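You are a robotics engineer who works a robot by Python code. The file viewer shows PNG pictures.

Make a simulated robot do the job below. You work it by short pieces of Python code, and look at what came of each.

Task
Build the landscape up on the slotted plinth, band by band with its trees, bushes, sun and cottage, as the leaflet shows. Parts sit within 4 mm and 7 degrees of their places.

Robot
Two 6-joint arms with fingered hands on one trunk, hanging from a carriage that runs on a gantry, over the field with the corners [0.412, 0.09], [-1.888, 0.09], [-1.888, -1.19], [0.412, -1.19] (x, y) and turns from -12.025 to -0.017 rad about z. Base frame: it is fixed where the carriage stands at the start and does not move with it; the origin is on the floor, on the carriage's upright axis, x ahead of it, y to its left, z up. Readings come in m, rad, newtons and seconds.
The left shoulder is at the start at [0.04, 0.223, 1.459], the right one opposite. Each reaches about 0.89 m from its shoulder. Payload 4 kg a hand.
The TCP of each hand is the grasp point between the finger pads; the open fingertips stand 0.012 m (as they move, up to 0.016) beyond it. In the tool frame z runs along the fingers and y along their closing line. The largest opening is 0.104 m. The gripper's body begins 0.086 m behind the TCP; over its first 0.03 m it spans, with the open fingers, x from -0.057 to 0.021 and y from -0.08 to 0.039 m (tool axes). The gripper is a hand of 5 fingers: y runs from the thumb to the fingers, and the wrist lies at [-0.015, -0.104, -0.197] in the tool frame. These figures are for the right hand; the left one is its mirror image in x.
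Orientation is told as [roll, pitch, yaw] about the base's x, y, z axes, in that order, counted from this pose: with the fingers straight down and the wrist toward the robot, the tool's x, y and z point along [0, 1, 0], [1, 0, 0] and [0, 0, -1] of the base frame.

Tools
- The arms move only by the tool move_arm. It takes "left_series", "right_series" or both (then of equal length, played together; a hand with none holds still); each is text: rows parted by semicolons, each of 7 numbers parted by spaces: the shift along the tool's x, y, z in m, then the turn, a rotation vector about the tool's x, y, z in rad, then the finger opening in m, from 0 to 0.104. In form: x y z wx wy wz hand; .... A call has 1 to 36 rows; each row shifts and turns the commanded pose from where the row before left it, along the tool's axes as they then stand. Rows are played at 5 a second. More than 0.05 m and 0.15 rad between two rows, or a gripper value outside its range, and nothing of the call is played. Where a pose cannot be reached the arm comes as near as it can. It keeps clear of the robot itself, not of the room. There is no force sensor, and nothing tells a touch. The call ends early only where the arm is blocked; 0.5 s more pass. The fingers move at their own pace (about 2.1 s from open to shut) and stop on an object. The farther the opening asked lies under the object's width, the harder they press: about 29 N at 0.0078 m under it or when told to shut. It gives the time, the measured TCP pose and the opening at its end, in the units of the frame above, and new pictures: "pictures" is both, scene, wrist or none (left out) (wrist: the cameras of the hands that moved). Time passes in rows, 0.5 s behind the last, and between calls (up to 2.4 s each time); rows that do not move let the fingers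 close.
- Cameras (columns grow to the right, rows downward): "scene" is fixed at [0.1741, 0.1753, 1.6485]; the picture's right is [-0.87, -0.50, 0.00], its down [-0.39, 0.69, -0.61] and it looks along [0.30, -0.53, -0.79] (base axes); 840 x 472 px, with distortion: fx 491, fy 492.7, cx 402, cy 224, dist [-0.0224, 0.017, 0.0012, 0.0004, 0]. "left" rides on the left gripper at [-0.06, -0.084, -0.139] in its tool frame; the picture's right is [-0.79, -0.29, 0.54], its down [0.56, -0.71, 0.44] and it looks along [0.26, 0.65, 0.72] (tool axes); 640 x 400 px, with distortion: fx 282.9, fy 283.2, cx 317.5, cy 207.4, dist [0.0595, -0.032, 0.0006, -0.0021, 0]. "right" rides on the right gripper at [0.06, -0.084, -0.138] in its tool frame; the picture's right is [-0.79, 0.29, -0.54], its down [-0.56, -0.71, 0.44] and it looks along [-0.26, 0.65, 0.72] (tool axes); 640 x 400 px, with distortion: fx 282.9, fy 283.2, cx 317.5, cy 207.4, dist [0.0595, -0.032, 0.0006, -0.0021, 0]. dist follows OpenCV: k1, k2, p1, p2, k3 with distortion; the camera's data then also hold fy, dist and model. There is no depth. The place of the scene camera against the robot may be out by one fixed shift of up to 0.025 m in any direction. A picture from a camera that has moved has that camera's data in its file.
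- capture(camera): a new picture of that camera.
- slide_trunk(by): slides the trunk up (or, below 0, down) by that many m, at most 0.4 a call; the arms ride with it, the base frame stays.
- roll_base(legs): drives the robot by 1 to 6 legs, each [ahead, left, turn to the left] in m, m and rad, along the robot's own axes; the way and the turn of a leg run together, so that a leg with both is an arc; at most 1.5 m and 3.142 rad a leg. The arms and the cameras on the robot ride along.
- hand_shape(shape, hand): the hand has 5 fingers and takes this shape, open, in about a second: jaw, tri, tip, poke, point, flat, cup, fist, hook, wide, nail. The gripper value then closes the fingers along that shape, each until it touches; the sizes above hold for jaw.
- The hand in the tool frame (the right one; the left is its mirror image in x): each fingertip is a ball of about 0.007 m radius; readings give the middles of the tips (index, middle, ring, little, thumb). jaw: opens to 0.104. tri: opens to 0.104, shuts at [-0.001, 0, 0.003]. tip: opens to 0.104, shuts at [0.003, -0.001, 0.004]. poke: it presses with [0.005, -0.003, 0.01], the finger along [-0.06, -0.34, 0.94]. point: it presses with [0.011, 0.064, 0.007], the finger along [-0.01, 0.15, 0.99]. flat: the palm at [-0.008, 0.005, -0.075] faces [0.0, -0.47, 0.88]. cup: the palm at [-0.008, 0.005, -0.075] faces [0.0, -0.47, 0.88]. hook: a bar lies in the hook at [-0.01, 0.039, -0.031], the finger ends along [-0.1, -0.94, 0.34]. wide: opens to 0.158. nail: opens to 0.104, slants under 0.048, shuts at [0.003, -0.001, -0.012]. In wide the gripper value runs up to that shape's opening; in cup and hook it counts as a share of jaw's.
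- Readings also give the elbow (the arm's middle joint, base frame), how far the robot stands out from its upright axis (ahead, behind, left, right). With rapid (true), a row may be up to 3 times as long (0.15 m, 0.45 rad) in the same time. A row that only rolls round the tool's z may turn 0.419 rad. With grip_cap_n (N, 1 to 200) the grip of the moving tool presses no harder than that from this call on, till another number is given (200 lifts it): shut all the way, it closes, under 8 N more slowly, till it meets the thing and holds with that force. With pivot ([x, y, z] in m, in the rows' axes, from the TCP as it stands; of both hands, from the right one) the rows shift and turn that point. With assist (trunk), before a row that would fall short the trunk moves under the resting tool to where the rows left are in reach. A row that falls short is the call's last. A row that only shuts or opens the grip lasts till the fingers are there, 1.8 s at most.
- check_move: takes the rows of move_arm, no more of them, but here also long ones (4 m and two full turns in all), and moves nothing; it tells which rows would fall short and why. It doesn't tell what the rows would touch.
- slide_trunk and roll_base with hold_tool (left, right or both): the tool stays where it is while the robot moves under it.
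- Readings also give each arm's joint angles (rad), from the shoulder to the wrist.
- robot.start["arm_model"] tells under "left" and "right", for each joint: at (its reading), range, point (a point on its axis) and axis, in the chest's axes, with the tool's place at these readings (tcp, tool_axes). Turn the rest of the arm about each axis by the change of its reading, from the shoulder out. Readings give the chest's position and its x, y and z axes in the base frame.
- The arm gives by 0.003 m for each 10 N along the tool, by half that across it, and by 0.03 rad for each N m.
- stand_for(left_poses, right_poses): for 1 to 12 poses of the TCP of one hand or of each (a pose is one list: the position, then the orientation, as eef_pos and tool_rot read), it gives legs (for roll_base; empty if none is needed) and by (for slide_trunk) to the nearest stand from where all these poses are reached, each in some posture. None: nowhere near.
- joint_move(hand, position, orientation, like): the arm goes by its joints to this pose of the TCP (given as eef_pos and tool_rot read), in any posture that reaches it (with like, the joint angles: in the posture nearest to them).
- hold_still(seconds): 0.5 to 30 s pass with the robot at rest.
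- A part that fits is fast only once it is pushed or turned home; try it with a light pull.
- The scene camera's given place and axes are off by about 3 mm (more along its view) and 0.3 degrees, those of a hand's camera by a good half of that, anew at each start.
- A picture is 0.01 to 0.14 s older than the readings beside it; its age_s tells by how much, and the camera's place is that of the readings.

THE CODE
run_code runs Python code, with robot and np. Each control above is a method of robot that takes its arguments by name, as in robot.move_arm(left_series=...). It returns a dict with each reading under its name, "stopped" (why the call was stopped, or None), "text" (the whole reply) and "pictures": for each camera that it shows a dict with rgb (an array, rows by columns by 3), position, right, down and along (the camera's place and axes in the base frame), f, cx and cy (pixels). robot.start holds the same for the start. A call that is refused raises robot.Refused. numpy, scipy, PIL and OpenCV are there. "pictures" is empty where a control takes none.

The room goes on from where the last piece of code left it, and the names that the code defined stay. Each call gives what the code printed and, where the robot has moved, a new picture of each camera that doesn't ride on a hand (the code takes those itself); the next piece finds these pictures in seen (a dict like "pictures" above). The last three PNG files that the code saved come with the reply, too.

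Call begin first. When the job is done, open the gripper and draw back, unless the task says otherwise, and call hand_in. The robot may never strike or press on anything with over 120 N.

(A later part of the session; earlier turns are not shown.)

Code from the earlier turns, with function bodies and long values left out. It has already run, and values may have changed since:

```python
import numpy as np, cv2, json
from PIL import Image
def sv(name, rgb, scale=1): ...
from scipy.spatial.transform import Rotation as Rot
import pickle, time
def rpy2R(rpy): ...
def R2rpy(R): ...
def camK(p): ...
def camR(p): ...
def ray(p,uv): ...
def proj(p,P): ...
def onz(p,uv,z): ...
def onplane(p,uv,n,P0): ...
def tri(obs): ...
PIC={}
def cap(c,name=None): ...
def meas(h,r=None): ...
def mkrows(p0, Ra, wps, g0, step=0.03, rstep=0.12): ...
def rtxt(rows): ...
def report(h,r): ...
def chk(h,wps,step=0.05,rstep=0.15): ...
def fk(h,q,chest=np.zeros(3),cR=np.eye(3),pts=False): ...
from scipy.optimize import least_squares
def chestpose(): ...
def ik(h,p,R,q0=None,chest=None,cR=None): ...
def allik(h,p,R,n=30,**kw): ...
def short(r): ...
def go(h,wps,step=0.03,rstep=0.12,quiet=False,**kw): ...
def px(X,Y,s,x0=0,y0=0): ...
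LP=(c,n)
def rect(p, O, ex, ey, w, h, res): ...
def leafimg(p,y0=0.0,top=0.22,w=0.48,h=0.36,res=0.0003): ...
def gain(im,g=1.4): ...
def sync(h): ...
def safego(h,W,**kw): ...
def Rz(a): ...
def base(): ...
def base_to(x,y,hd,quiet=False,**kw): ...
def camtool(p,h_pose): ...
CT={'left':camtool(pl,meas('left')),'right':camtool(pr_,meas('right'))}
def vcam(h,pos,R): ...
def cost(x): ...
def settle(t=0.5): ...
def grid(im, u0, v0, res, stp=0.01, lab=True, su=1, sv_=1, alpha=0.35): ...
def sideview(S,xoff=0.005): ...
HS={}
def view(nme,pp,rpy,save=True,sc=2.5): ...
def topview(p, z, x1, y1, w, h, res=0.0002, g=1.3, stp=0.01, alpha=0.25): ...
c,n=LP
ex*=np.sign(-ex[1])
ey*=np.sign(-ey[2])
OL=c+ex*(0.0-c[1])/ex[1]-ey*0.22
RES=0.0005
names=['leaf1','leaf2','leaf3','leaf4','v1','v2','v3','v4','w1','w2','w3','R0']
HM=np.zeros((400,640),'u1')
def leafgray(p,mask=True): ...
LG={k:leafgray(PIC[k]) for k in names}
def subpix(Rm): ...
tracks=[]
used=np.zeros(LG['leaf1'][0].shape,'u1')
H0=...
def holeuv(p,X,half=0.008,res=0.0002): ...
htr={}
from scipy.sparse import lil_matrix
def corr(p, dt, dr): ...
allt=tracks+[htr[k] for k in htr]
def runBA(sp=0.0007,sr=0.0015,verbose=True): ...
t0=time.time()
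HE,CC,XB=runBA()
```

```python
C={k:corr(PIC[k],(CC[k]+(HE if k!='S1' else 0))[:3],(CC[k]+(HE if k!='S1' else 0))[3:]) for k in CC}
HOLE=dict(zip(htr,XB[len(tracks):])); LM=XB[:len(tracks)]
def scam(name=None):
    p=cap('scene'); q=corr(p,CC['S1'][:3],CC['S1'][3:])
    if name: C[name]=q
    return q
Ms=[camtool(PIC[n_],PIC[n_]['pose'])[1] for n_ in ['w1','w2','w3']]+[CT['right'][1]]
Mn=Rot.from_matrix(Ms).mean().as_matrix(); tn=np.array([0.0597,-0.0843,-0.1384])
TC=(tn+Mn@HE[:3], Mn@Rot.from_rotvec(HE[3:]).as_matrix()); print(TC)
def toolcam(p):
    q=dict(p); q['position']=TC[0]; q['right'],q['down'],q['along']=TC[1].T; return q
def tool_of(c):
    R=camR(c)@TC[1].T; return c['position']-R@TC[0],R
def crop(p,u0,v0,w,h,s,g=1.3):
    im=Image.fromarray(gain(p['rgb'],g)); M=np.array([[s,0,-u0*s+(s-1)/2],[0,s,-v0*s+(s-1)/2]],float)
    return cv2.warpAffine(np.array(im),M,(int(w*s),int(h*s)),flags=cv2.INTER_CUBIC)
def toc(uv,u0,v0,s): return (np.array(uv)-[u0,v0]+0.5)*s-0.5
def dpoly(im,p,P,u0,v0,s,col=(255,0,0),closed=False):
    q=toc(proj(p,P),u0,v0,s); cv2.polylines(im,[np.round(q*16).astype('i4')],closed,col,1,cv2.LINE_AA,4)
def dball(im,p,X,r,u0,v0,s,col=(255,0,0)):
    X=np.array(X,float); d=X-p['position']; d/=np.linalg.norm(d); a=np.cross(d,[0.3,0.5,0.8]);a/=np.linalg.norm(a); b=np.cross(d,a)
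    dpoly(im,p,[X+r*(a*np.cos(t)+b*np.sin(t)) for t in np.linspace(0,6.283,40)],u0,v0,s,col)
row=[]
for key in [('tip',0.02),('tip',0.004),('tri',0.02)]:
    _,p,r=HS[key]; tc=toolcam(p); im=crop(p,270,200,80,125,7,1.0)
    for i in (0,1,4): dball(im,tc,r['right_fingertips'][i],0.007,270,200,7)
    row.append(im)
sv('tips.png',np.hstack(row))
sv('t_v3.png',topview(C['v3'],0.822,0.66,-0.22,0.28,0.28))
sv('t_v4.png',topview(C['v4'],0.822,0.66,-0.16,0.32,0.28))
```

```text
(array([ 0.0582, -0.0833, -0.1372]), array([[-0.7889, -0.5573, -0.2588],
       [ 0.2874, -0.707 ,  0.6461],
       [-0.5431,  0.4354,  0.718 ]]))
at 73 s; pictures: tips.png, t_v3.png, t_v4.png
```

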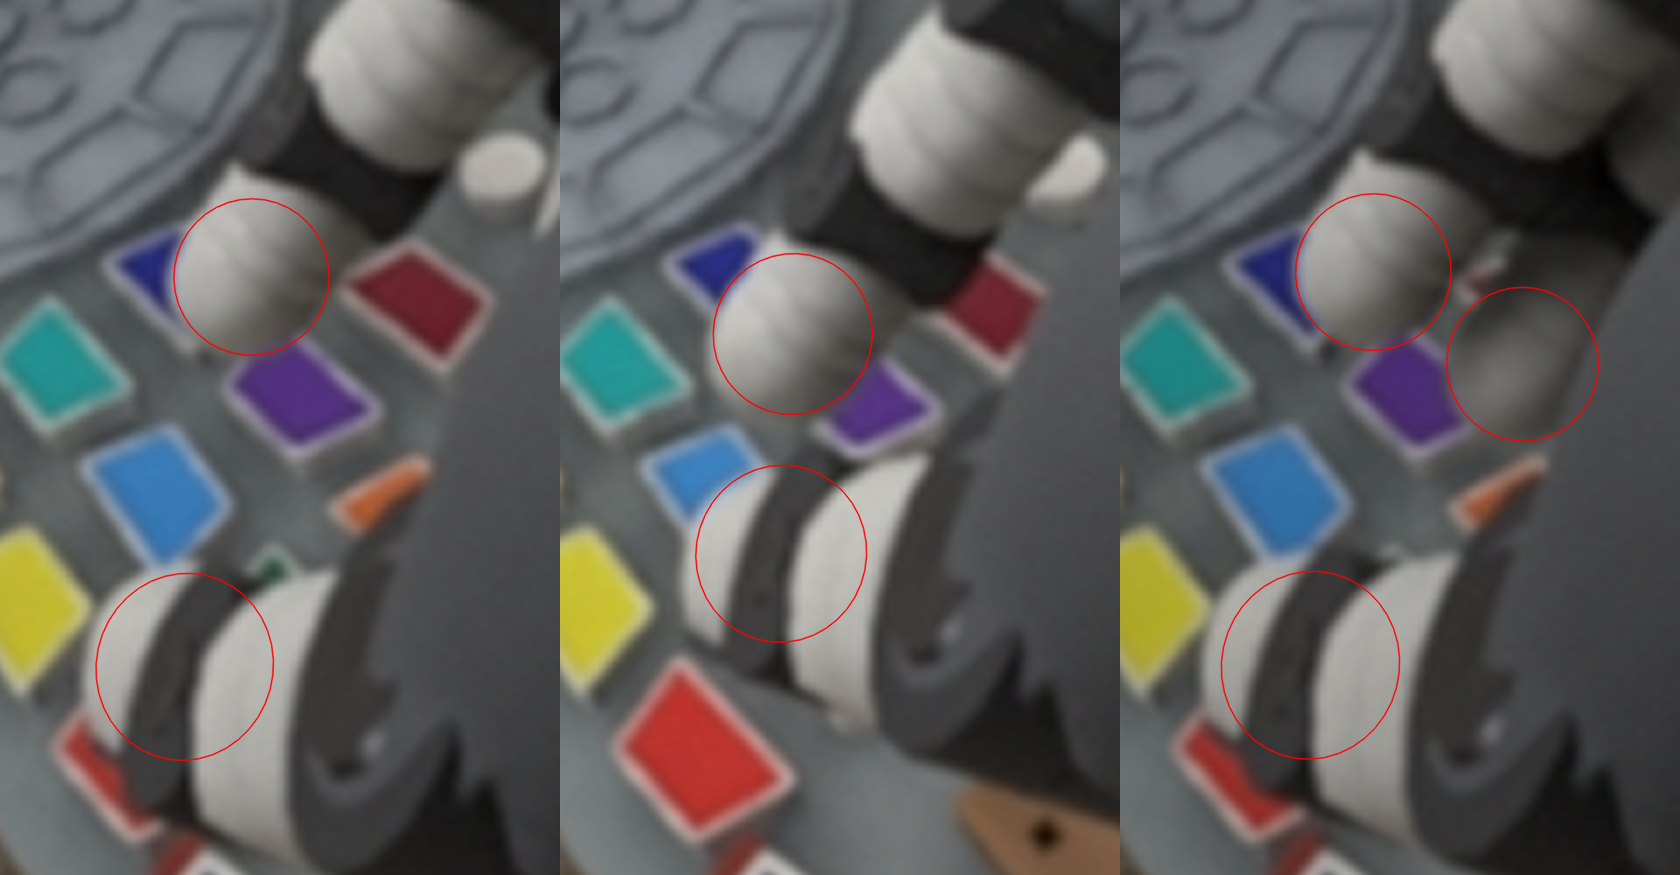

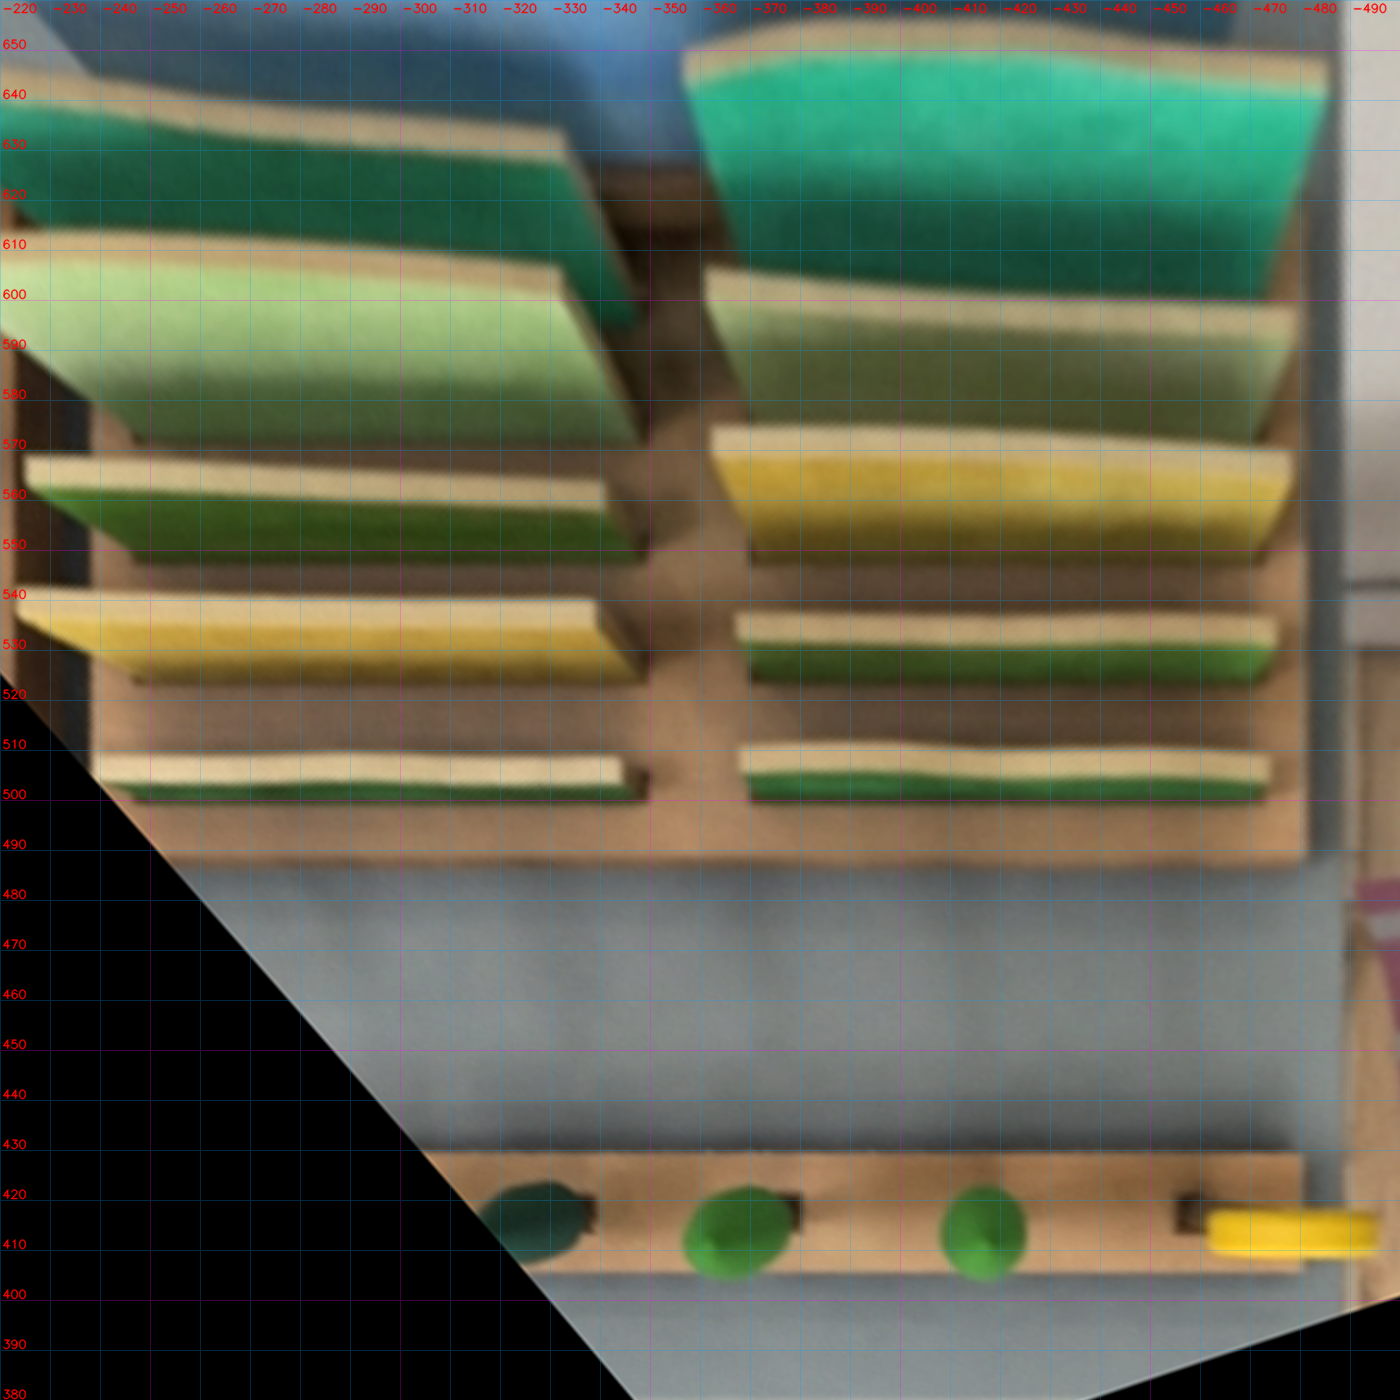

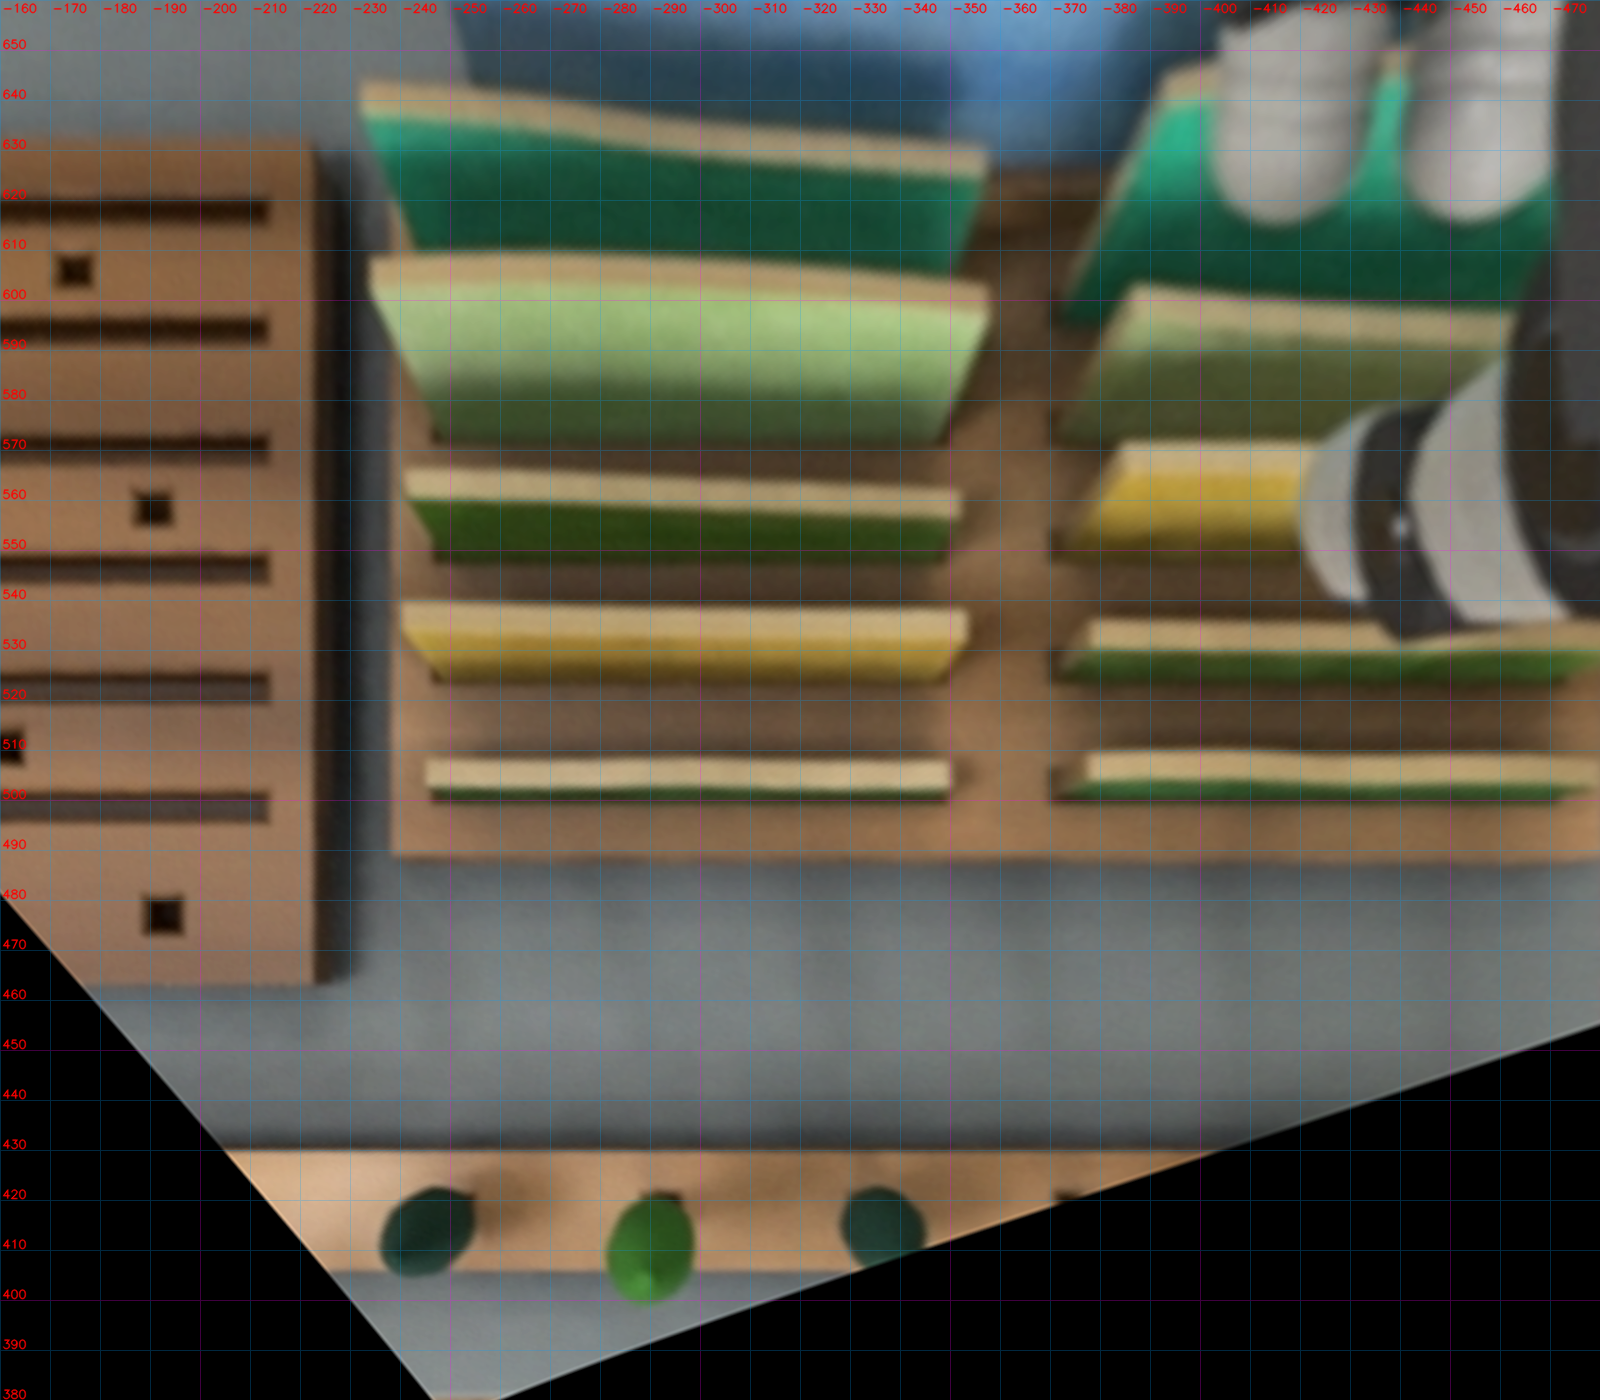

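```python
def frontview(p,x,y1,z1,w,h,res=0.0002,g=1.3,stp=0.01,alpha=0.25):
    im=gain(rect(p,[x,y1,z1],[0,-1,0],[0,0,-1],w,h,res),g)
    return grid(im,y1,z1,res,stp=stp,su=-1,sv_=-1,alpha=alpha) if stp else im
cor={'skyL':[('v1',(339,343)),('v2',(502,183)),('v3',(263,77)),('v4',(551,321))],
'skyR':[('v3',(738,423)),('R0',(690*1.25,243*1.25))],
'tealA_L':[('v1',(233,418)),('v2',(424,246)),('v3',(188,165)),('v4',(468,393))],
'tealA_R':[('v1',(467,594)),('v2',(602,407)),('v3',(443,366)),('v4',(668,548))],
'lgA_L':[('v1',(173,464)),('v2',(387,282)),('v3',(136,215)),('v4',(428,443))],
'yelA_L':[('v1',(23,600)),('v2',(295,381)),('v3',(37,345)),('v4',(336,567))],
'dgA_L':[('v2',(243,454)),('v3',(5,428)),('v4',(288,640))]}
for k,o in cor.items(): print(k,tri([(C[a],px(*b,2.5)) for a,b in o]))
ims=[]
for x,zt,h in [(0.6203,0.96,0.06),(0.5965,0.925,0.05),(0.5725,0.905,0.05),(0.5487,0.885,0.05),(0.5248,0.87,0.05),(0.501,0.855,0.04)]:
    ims.append(frontview(C['v1'] if x<0.58 else C['v3'],x,-0.235,zt,0.25,h,res=0.00018))
sv('prof.png',np.vstack(ims))
sv('trees.png',np.vstack([frontview(C[k],0.4175,-0.22,0.95,0.27,0.14) for k in ('v2','R0')]))
```

```text
skyL (array([ 0.6215, -0.2608,  0.935 ]), [array([-0.5, -0.5]), array([-0.5, -0.5]), array([1.1, 0.4]), array([0.2, 0.8])])
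skyR (array([ 0.6227, -0.4587,  0.9331]), [array([-0.3, -0.3]), array([0.2, 0.2])])
tealA_L (array([ 0.5962, -0.2491,  0.9004]), [array([-0.2, -0.3]), array([-0.3, -0.1]), array([ 0.5, -0. ]), array([0.1, 0.4])])
tealA_R (array([ 0.5967, -0.3481,  0.8796]), [array([-0.2, -0.4]), array([-0.1,  0.4]), array([ 0.4, -0.6]), array([-0. ,  0.6])])
lgA_L (array([ 0.5733, -0.2487,  0.8918]), [array([ 0.3, -0.4]), array([-0.6, -0.4]), array([ 1.3, -0.1]), array([-0.6,  0.9])])
yelA_L (array([ 0.525 , -0.2484,  0.8642]), [array([0.8, 0.2]), array([-0.3, -0.2]), array([ 0.8, -0.6]), array([-0.9,  0.7])])
dgA_L (array([ 0.5008, -0.2488,  0.8374]), [array([-0.2,  0.3]), array([-0.4, -0.5]), array([0.6, 0.1])])
at 73 s; pictures: prof.png, trees.png
```

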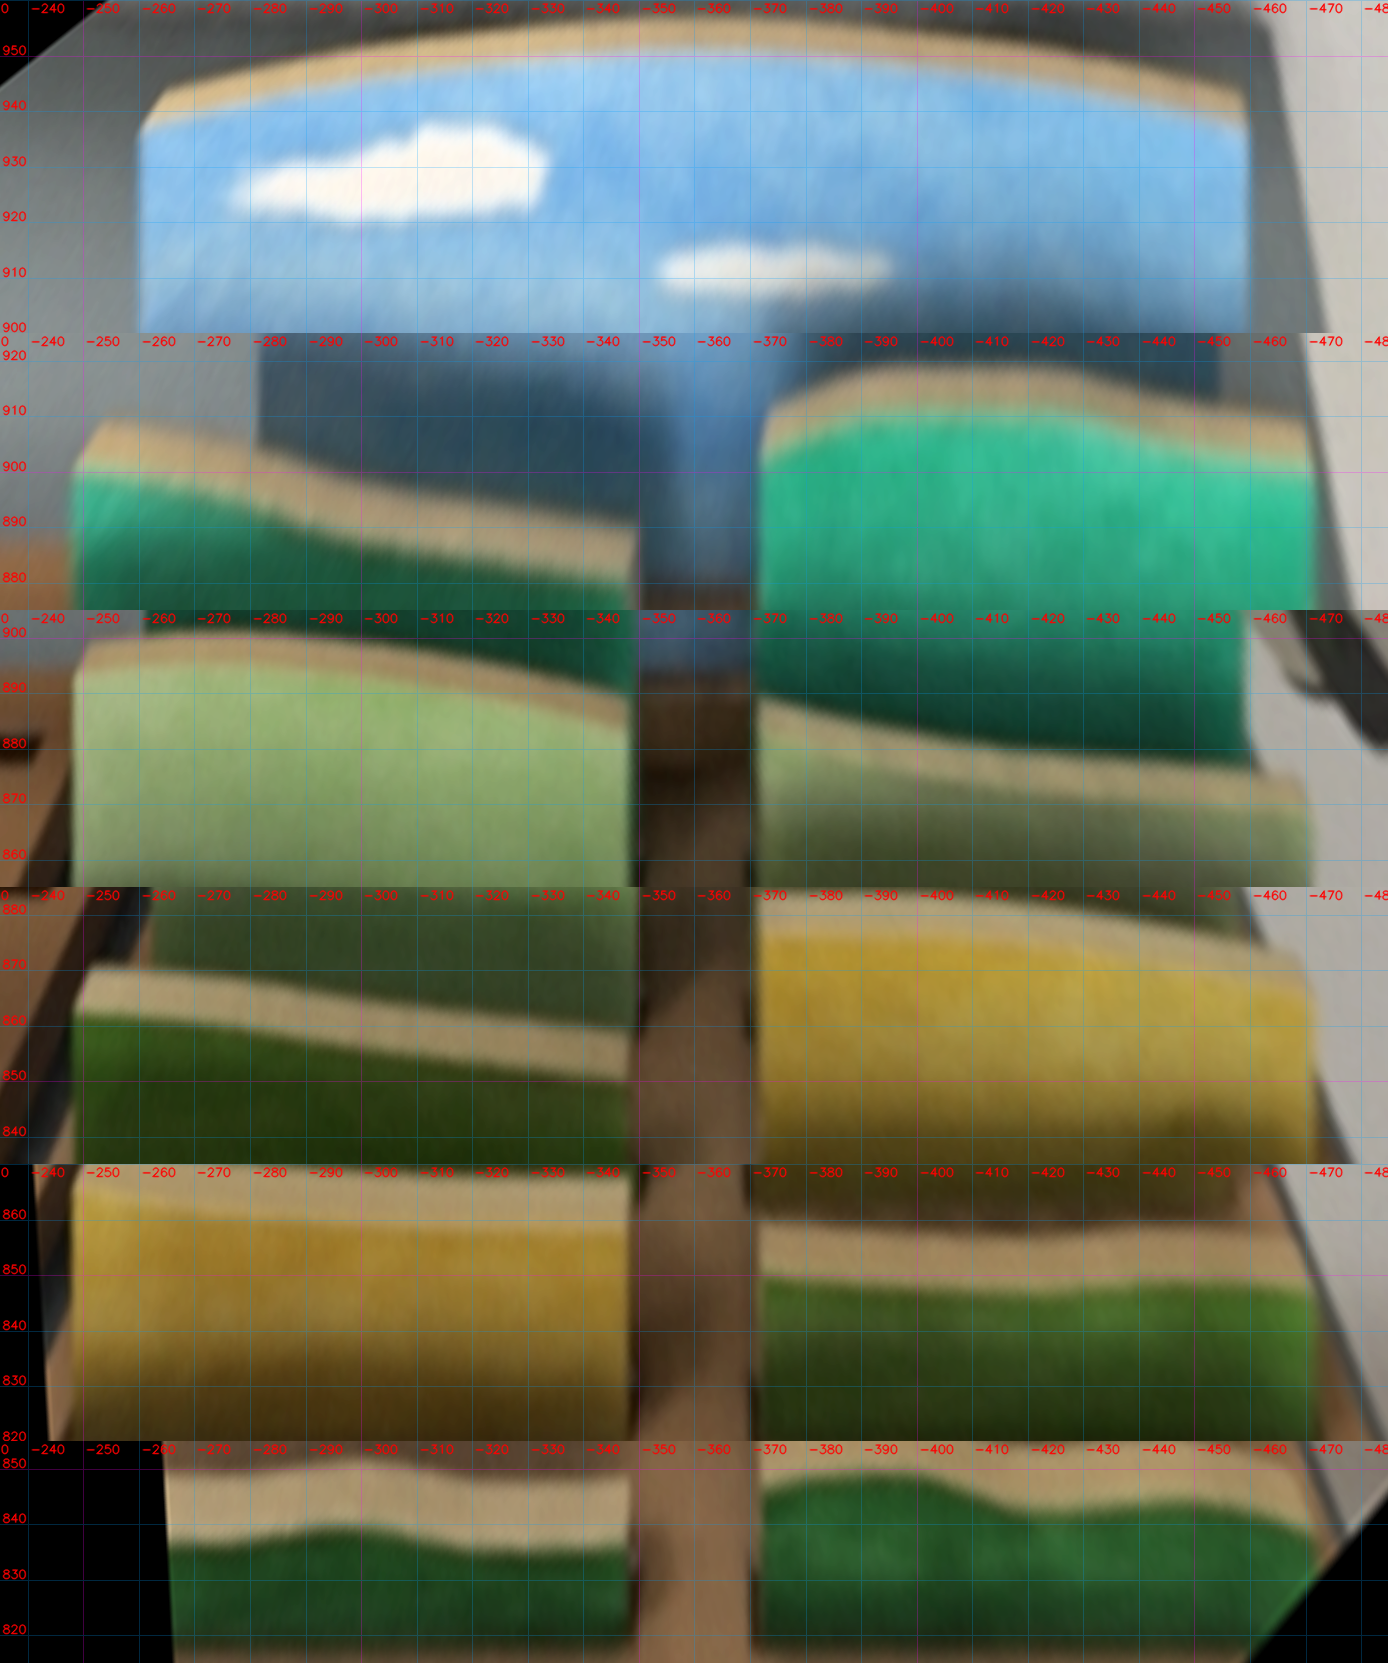

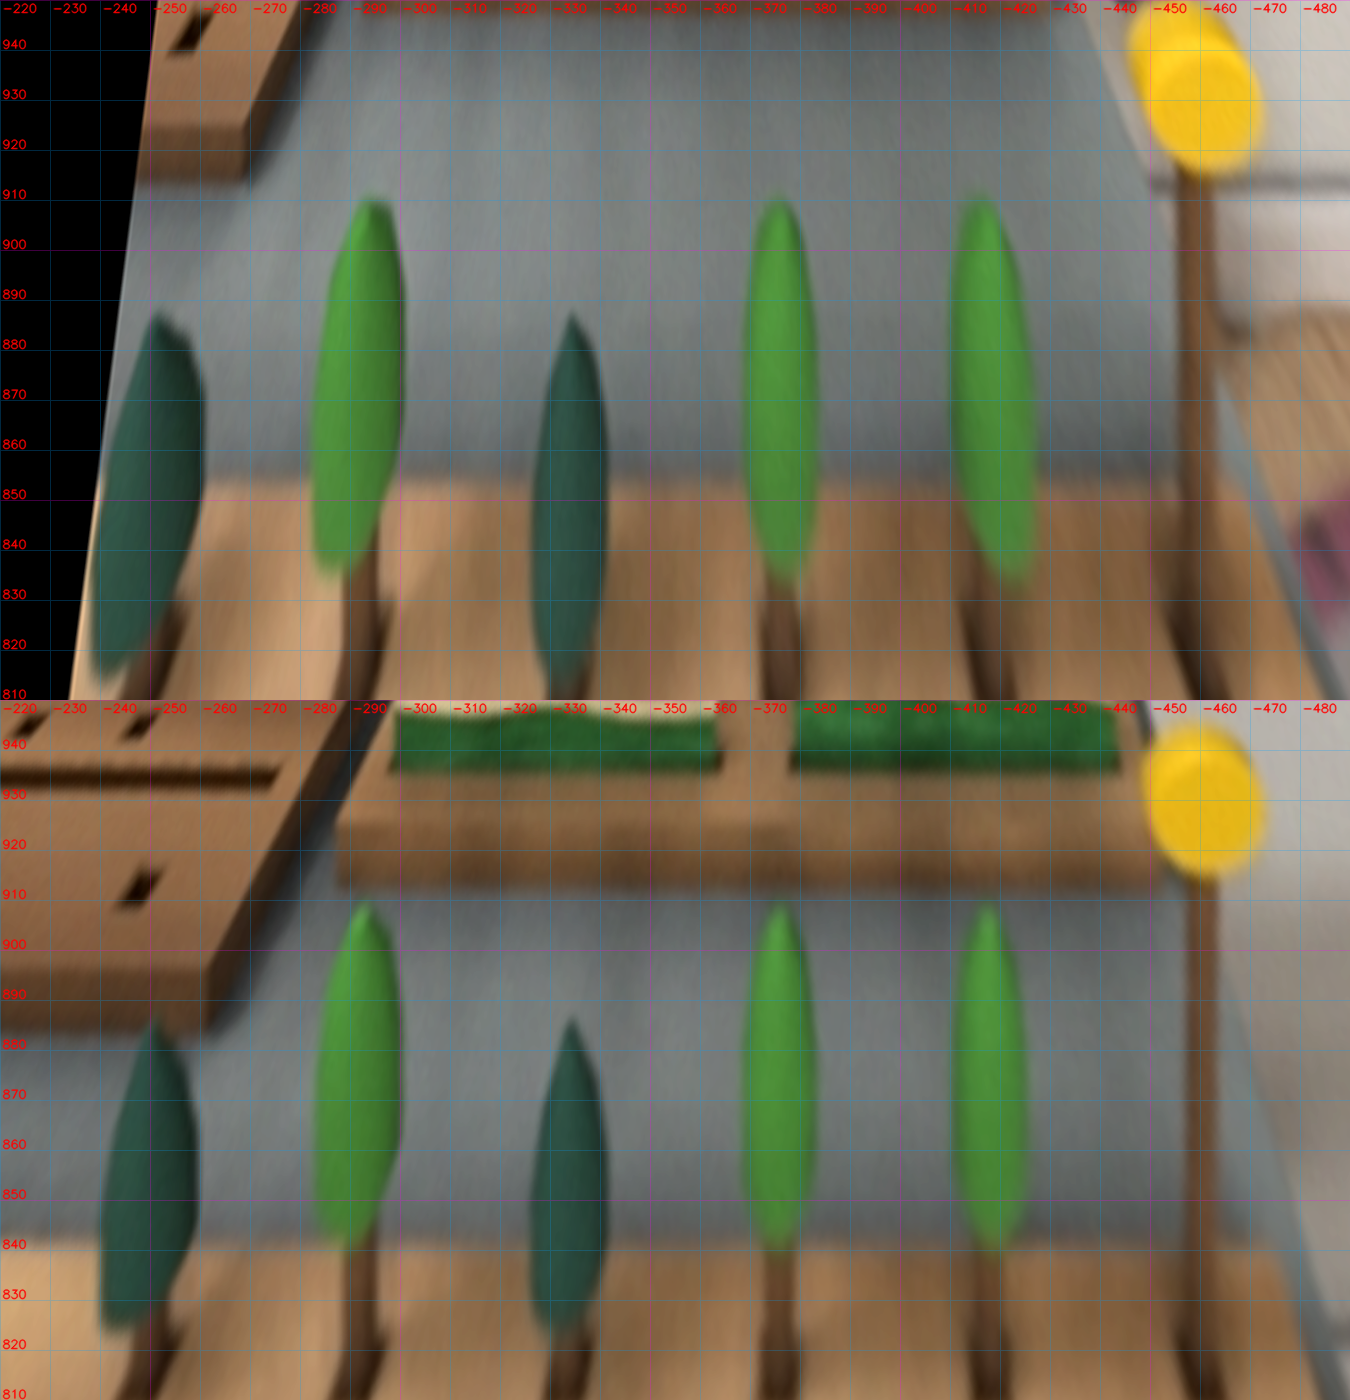

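```python
cL=LM.mean(0); nL=np.linalg.svd(LM-cL)[2][2]; nL*=np.sign(-nL[0]); print(cL,nL, 'x at z=.95,.98:',[cL[0]-nL[2]/nL[0]*(z-cL[2]) for z in(0.95,0.98)])
ims=[]
for k,y1 in [('w3',-0.13),('w2',-0.2),('w1',-0.12),('leaf4',-0.19),('v3',-0.36),('v4',-0.2)]:
    print(k,C[k]['position']); ims.append(frontview(C[k],0.645,y1,0.975,0.04,0.11,res=0.00015,g=1.0))
sv('ledge.png',np.hstack(ims))
sv('front.png',np.vstack([frontview(C['w3'],0.4635,-0.13,0.84,0.14,0.05,res=0.0001),frontview(C['v1'],0.489,-0.28,0.84,0.14,0.05,res=0.0001),frontview(C['v2'],0.4635,-0.13,0.84,0.14,0.05,res=0.0001)]))
```

```text
[ 0.6783 -0.28    1.0853] [-0.9779  0.001   0.2089] x at z=.95,.98: [np.float64(0.6494327441977434), np.float64(0.6558409195846144)]
w3 [ 0.3796 -0.2132  1.0197]
w2 [ 0.4078 -0.3302  1.111 ]
w1 [ 0.4572 -0.1893  1.1072]
leaf4 [ 0.46   -0.2124  1.09  ]
v3 [ 0.4384 -0.4224  1.1752]
v4 [ 0.4585 -0.303   1.1672]
at 73 s; pictures: ledge.png, front.png
```

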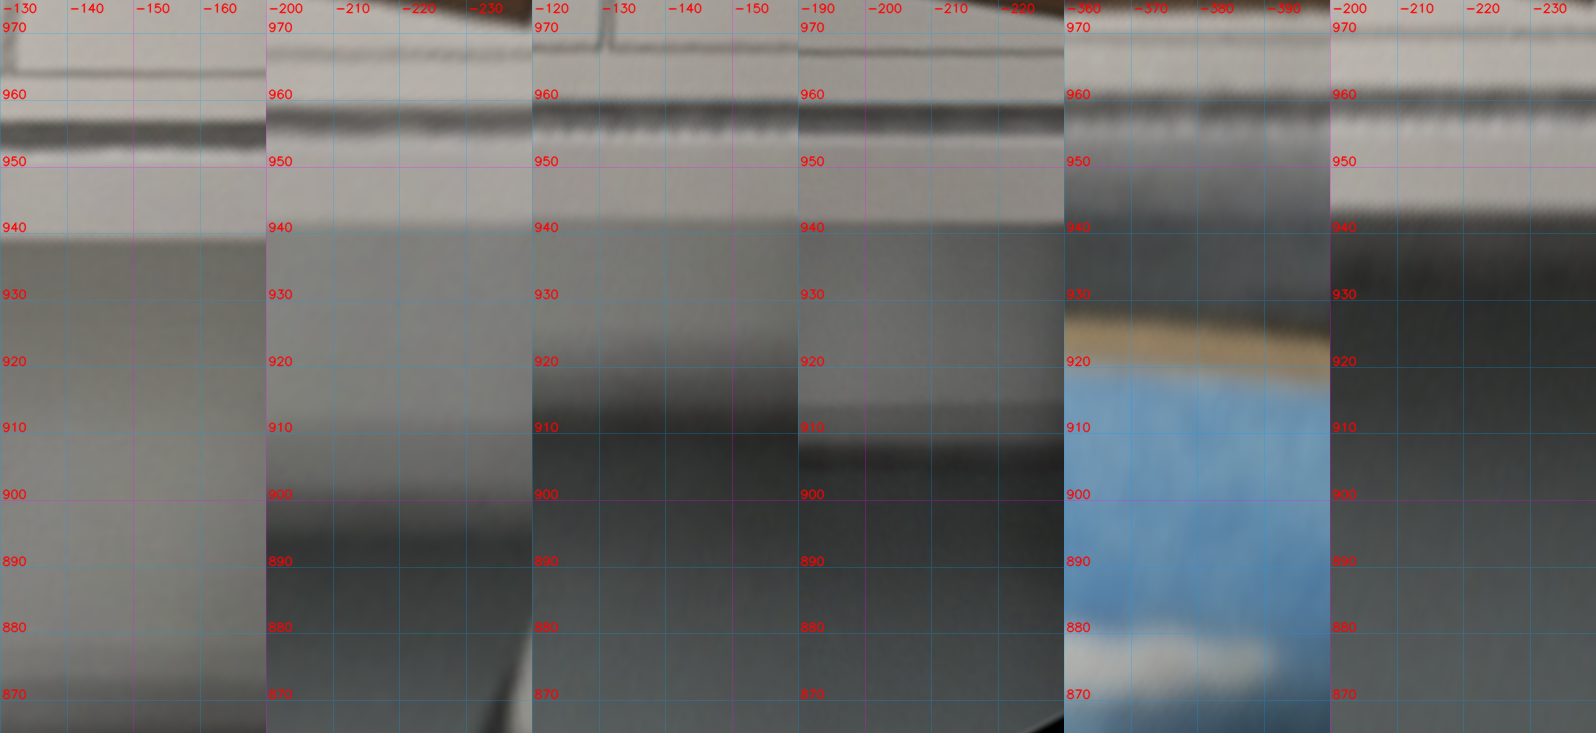

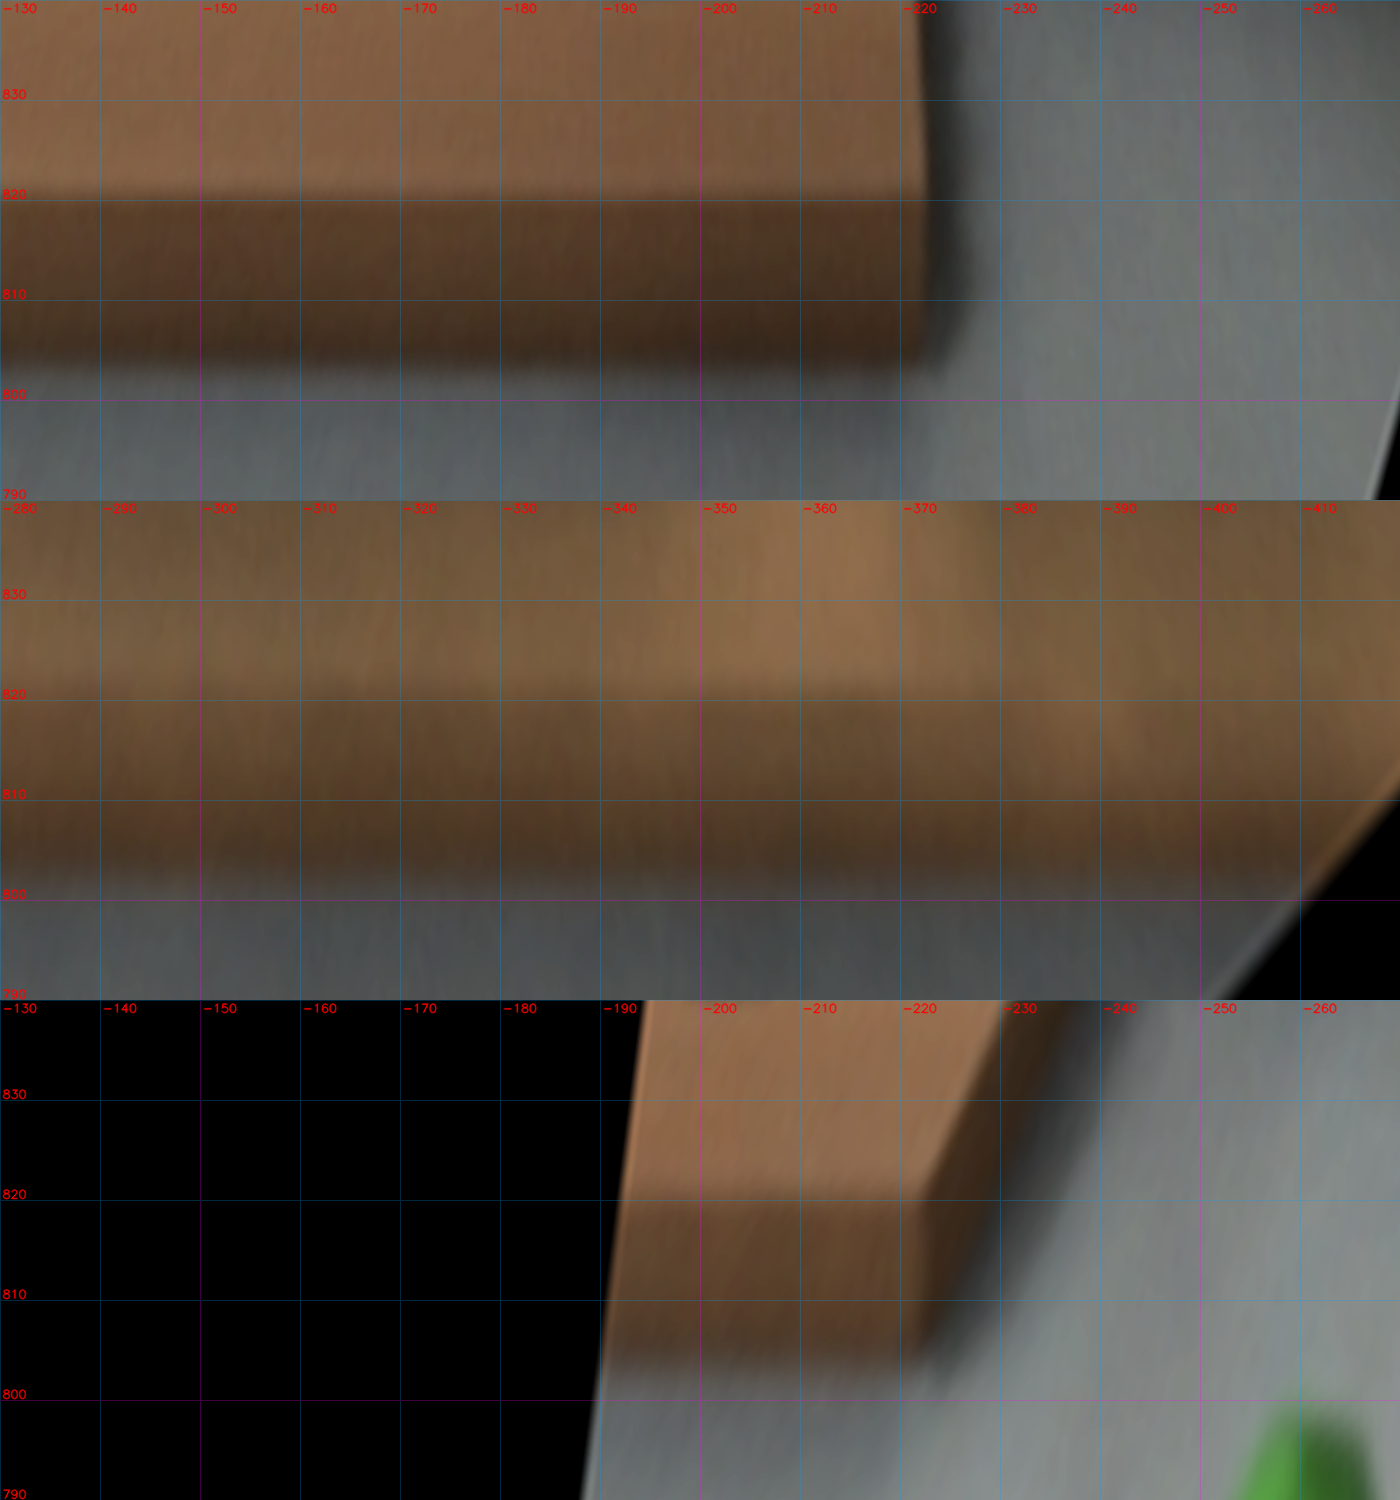

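```python
ZT=0.803; ZP=0.821; TH=0.005; DEP=0.012
YC=-0.1105
SLOT={k:0.6183-0.02385*i for i,k in enumerate(['sky','teal','lg','yel','grn','dg'])}
RX=[0.6232,0.599,0.5752,0.5512,0.5273,0.5034]; RY={'A':-0.2982,'B':-0.4207}
# profiles: top z at 11 stations from left(+y) to right(-y)
PC={'sky':dict(x=RX[0],y=-0.3598,L=0.199,top=[936,941.5,945.5,948.5,950,950.5,950,948.5,945.5,941.5,936],band='sky',side=0),
'tealL':dict(x=RX[1],y=RY['B'],L=0.099,top=[902,906,909.5,911,911,911,909.5,906,903,901,899.5],band='teal',side=1),
'tealR':dict(x=RX[1],y=RY['A'],L=0.099,top=[900.5,899,897,894.5,891.5,888.5,886.5,885,883.5,882,880],band='teal',side=-1),
'lgL':dict(x=RX[2],y=RY['A'],L=0.099,top=[892.5,894.5,895.3,895.5,895,894,892.7,891,889,886,883],band='lg',side=1),
'lgR':dict(x=RX[2],y=RY['B'],L=0.099,top=[883,880.5,878,875.5,873.5,872,871,870.3,869.7,869,868],band='lg',side=-1),
'yelL':dict(x=RX[3],y=RY['B'],L=0.099,top=[876,876.3,876.5,876.5,876,875,873.7,872,870,868,865.5],band='yel',side=1),
'yelR':dict(x=RX[4],y=RY['A'],L=0.099,top=[865,863.3,862,860.7,859.7,859,858.5,858,857.8,857.5,857],band='yel',side=-1),
'grnL':dict(x=RX[3],y=RY['A'],L=0.099,top=[862,861.7,860.8,859.5,858,856.5,855,853.5,852.3,851,850],band='grn',side=1),
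'grnR':dict(x=RX[4],y=RY['B'],L=0.099,top=[850,849,848,847.3,847,847,847.7,848.7,849,848.7,847.5],band='grn',side=-1),
'dgL':dict(x=RX[5],y=RY['B'],L=0.099,top=[846,848.3,849,848,845,842.5,843,844,843.8,841.7,838],band='dg',side=1),
'dgR':dict(x=RX[5],y=RY['A'],L=0.099,top=[837,836,836,836.8,838.5,839.3,838,836,835,835.3,836],band='dg',side=-1)}
for k,v in PC.items():
    v['top']=np.array(v['top'])/1000; v['pos']=np.array([v['x'],v['y']]); v['dest']=np.array([SLOT[v['band']],YC+v['side']*0.05])
def topz(k,s): v=PC[k]; return np.interp(-np.asarray(s),np.linspace(-v['L']/2,v['L']/2,11),v['top'])  # s: offset in +y from centre
PEG={'sun':dict(pos=np.array([0.4175,-0.4595]),kind='sun'),'t1':dict(pos=np.array([0.4175,-0.4175]),kind='t'),'t2':dict(pos=np.array([0.4175,-0.376]),kind='t'),'t3':dict(pos=np.array([0.4175,-0.2925]),kind='t'),'d1':dict(pos=np.array([0.4175,-0.334]),kind='d'),'d2':dict(pos=np.array([0.4175,-0.2505]),kind='d')}
def handspheres(g,shape='tip'):
    a=(g*1000-4)/15.5; L=lambda u,v:u+a*(v-u)
    ch={'index':[(6.6,L(9.7,16.3),4,7),(7.5,L(17.3,25),-8.5,6.3),(9,L(26.8,32.5),-34.3,7.5),(11,30,-77,8.5)],
    'thumb':[(0,L(-9.3,-18.9),3.3,8.2),(0,L(-19,-28.5),-15.5,8.3),(2,L(-31,-37),-48.5,10),(5,-26,-95,13)],
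    'middle':[(-10,-4,-47,7),(-10,3.5,-30.5,6.5),(-10,32,-29,7.5),(-10,30,-77,8.5)] if shape=='tip' else [(-10.2,L(9.3,16.9),3.7,7),(-10,L(25,33),-4.5,6.3),(-10,L(39,46),-30.5,7.5),(-10,30,-77,8.5)],
    'ring':[(-26,-6.7,-55,7),(-26,0,-37,6.5),(-27,27,-34,7.5),(-29,28,-77,8.5)],
    'little':[(-42.5,-9.7,-61.5,7),(-44,-3,-45,6.5),(-46,18,-43,7.5),(-48,22,-78,8.5)],
    'palm1':[(8,22,-83,15),(8,-40,-112,17)],'palm2':[(-15,22,-83,15),(-15,-40,-112,19)],'palm3':[(-42,18,-85,15),(-40,-40,-112,17)],
    'wrist':[(-15,-65,-135,33),(-15,-104,-197,55)],'cam':[(60,-84,-138,20),(55,-95,-155,22)]}
    S=[];N=[]
    for n_,c_ in ch.items():
        c_=np.array(c_,float)
        for i in range(len(c_)-1):
            for t in np.linspace(0,1,6): S.append(c_[i]+(c_[i+1]-c_[i])*t); N.append(n_+str(i))
    S=np.array(S)/1000; return S[:,:3],S[:,3],N
def boxd(P,lo,hi):
    d=np.maximum(np.array(lo)-P,P-np.array(hi)); return np.linalg.norm(np.maximum(d,0),axis=1)+np.minimum(d.max(1),0)
def scened(P,skip=()):
    D={'table':P[:,2]-ZT,'plinth':boxd(P,[0.4635,-0.2225,ZT],[0.632,0.0015,ZP]),'rack':boxd(P,[0.489,-0.482,ZT],[0.637,-0.238,ZP]),'strip':boxd(P,[0.4055,-0.481,ZT],[0.430,-0.015,ZP]),
       'ledge':boxd(P,[0.6495,-0.475,0.9375],[0.75,-0.015,0.953]),'leaflet':np.hypot(np.maximum((P-cL)@nL,0),np.maximum(0.953-P[:,2],0))+np.minimum((P-cL)@nL,0)*(P[:,2]>0.953)}
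    for k,v in PC.items():
        if k in skip or v['pos'] is None: continue
        s=np.clip(P[:,1]-v['pos'][1],-v['L']/2,v['L']/2); d=np.c_[np.abs(P[:,0]-v['pos'][0])-TH/2,np.abs(P[:,1]-v['pos'][1])-v['L']/2,P[:,2]-topz(k,s)]
        D[k]=np.linalg.norm(np.maximum(d,0),axis=1)+np.minimum(d.max(1),0)
    for k,v in PEG.items():
        if k in skip or v['pos'] is None: continue
        x,y=v['pos']; rr=np.hypot(P[:,0]-x,P[:,1]-y)
        if v['kind']=='sun':
            d=np.c_[np.abs(P[:,0]-x)-0.003,np.hypot(P[:,1]-y,P[:,2]-0.929)-0.012]
            D[k]=np.minimum(np.linalg.norm(np.maximum(d,0),axis=1)+np.minimum(d.max(1),0),np.hypot(rr,np.maximum(P[:,2]-0.92,0))-0.003)
        else:
            zt={'t':0.909,'d':0.886,'b':0.845}[v['kind']]; D[k]=np.min([np.hypot(rr,np.maximum(P[:,2]-(zt-a),0))-b for a,b in((0.003,0.003),(0.012,0.0055),(0.025,0.0075))],axis=0)
    return D
def clear(p,R,g,skip=(),shape='tip',n=4,pr=True):
    S,r,N=handspheres(g,shape); P=p+S@R.T; out=[]
    for k,d in scened(P,skip).items():
        i=np.argmin(d-r); out.append((round(float((d-r)[i]*1000),1),k,N[i]))
    out.sort()
    if pr: print(out[:n])
    return out
# pinch frame in tool axes
PIN=np.array([0.0033,0.0003,0.0036]); nn=np.array([0.0066,0.0192,0.0007]); nn/=np.linalg.norm(nn)
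zz=np.array([0,0,-1.]); zz-=nn*(zz@nn); zz/=np.linalg.norm(zz); RTB=np.array([nn,np.cross(zz,nn),zz]).T  # board axes (normal, left, up) in tool
def Ry(a): return Rot.from_euler('y',a).as_matrix()
def Rx(a): return Rot.from_euler('x',a).as_matrix()
def pinchpose(P,pitch=0,roll=0,yaw=0):
    R=Rz(yaw)@Ry(pitch)@Rx(roll)@RTB.T; return np.array(P)-R@PIN,R
print(R2rpy(pinchpose([0,0,0])[1]))
for a in (0,-10,-15,-20):
    for g in(0.005,0.012): print(a,g,end=' '); clear(*pinchpose([0.6232,-0.36,0.941],np.radians(a)),g,skip=['sky'])
# leaflet mosaic for localisation
exL=np.cross([0,0,1],nL); exL/=np.linalg.norm(exL); exL*=np.sign(-exL[1]); eyL=np.cross(exL,nL); eyL*=np.sign(-eyL[2])
OL=cL+exL*(0.0-cL[1])/exL[1]-eyL*0.19; ex,ey=exL,eyL
MOS=np.zeros_like(LG['leaf1'][0]); MW=np.zeros_like(MOS)
for k in ['leaf1','leaf2','leaf3','leaf4','w2','v1']:
    g,m=leafgray(C[k]); w=cv2.GaussianBlur(m.astype('f4'),(0,0),5)*m; MOS+=g*w; MW+=w
MOS/=np.maximum(MW,1e-6); mm=cv2.erode((MW>0.3).astype('u1'),np.ones((9,9))); mm[:40]=0;mm[-55:]=0;mm[:,:40]=0;mm[:,-40:]=0
FEAT=cv2.goodFeaturesToTrack(MOS,200,0.05,20,mask=mm,blockSize=15)[:,0].astype(int); print(len(FEAT))
def loc(p,holes=True,verbose=True):
    q=corr(p,HE[:3],HE[3:]); g,m=leafgray(q); X=[];U=[];Wt=[]
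    for i,j in FEAT:
        if not m[j,i]: continue
        s=subpix(cv2.matchTemplate(g[j-28:j+29,i-28:i+29],MOS[j-18:j+19,i-18:i+19],cv2.TM_CCOEFF_NORMED))
        if s and s[2]>0.9:
            X.append(OL+ex*i*RES+ey*j*RES); U.append(proj(q,OL+ex*(i+s[0]-10)*RES+ey*(j+s[1]-10)*RES)[0]); Wt.append(1/0.2)
    nl=len(X); hs=[]
    if holes:
        for k,H in HOLE.items():
            if k in FULL: continue
            uv=holeuv(q,H)
            if uv is not None and np.linalg.norm(uv-proj(q,H)[0])<3 and HM[int(uv[1]),int(uv[0])]==0: X.append(H);U.append(uv);Wt.append(1/0.2); hs.append(k)
    if not X:
        if verbose: print('loc: no marks')
        return q
    X=np.array(X);U=np.array(U);Wt=np.array(Wt)
    f=lambda x:np.r_[((proj(corr(q,x[:3],x[3:]),X)-U)*Wt[:,None]).ravel(),x[:3]/0.0007,x[3:]/0.0012]
    s=least_squares(f,np.zeros(6),loss='soft_l1',x_scale=1e-3,diff_step=None); o=corr(q,s.x[:3],s.x[3:]); e=proj(o,X)-U
    if verbose: print('loc: leaf',nl,'holes',hs,'corr',np.round(s.x*1000,1),'rms',np.sqrt((e**2).mean()).round(2))
    return o
FULL=set()
def wcam(name=None,**kw):
    c=loc(cap('right'),**kw)
    if name: C[name]=c
    return c
for k in ['w1','w3','v3']: o=loc(PIC[k]); print((o['position']-C[k]['position'])*1000)
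```

```text
[ 0.0112 -0.0326 -0.3313]
0 0.005 [(-1.1, 'leaflet', 'index1'), (2.5, 'ledge', 'index0'), (33.8, 'tealL', 'thumb0'), (54.9, 'tealR', 'thumb0')]
0 0.012 [(-3.4, 'leaflet', 'index1'), (-0.7, 'ledge', 'index0'), (33.2, 'tealL', 'thumb0'), (53.9, 'tealR', 'thumb0')]
-10 0.005 [(5.5, 'ledge', 'index0'), (6.0, 'leaflet', 'index0'), (32.1, 'tealL', 'thumb0'), (53.1, 'tealR', 'thumb0')]
-10 0.012 [(2.8, 'ledge', 'index0'), (3.0, 'leaflet', 'index0'), (30.9, 'tealL', 'thumb0'), (51.4, 'tealR', 'thumb0')]
-15 0.005 [(7.1, 'ledge', 'index0'), (7.6, 'leaflet', 'index0'), (31.4, 'tealL', 'thumb0'), (52.3, 'tealR', 'thumb0')]
-15 0.012 [(4.3, 'ledge', 'index0'), (4.7, 'leaflet', 'index0'), (29.8, 'tealL', 'thumb0'), (50.2, 'tealR', 'thumb0')]
-20 0.005 [(8.6, 'ledge', 'index0'), (8.7, 'leaflet', 'index0'), (30.6, 'tealL', 'thumb0'), (51.5, 'tealR', 'thumb0')]
-20 0.012 [(5.8, 'ledge', 'index0'), (6.1, 'leaflet', 'index0'), (28.7, 'tealL', 'thumb0'), (49.1, 'tealR', 'thumb0')]
167
loc: leaf 14 holes ['sun', 't2', 't3', 'd1', 'd2', 'b2'] corr [-0.5  0.4 -0.3 -0.5 -1.1  0.9] rms 0.05
[-0.0126 -0.0062 -0.0179]
loc: leaf 13 holes ['sun', 't1', 't2', 't3', 'd1', 'd2', 'cot', 'b2'] corr [-0.1 -0.5  0.4 -0.  -0.5 -0.1] rms 0.05
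[-0.0147  0.0582  0.0372]
loc: leaf 9 holes ['sun'] corr [ 0.2 -0.4 -0.1  0.2 -0.5 -0.4] rms 0.07
[ 0.1968  0.0231 -0.0354]
at 73 s; pictures: none, as the robot has not moved
```

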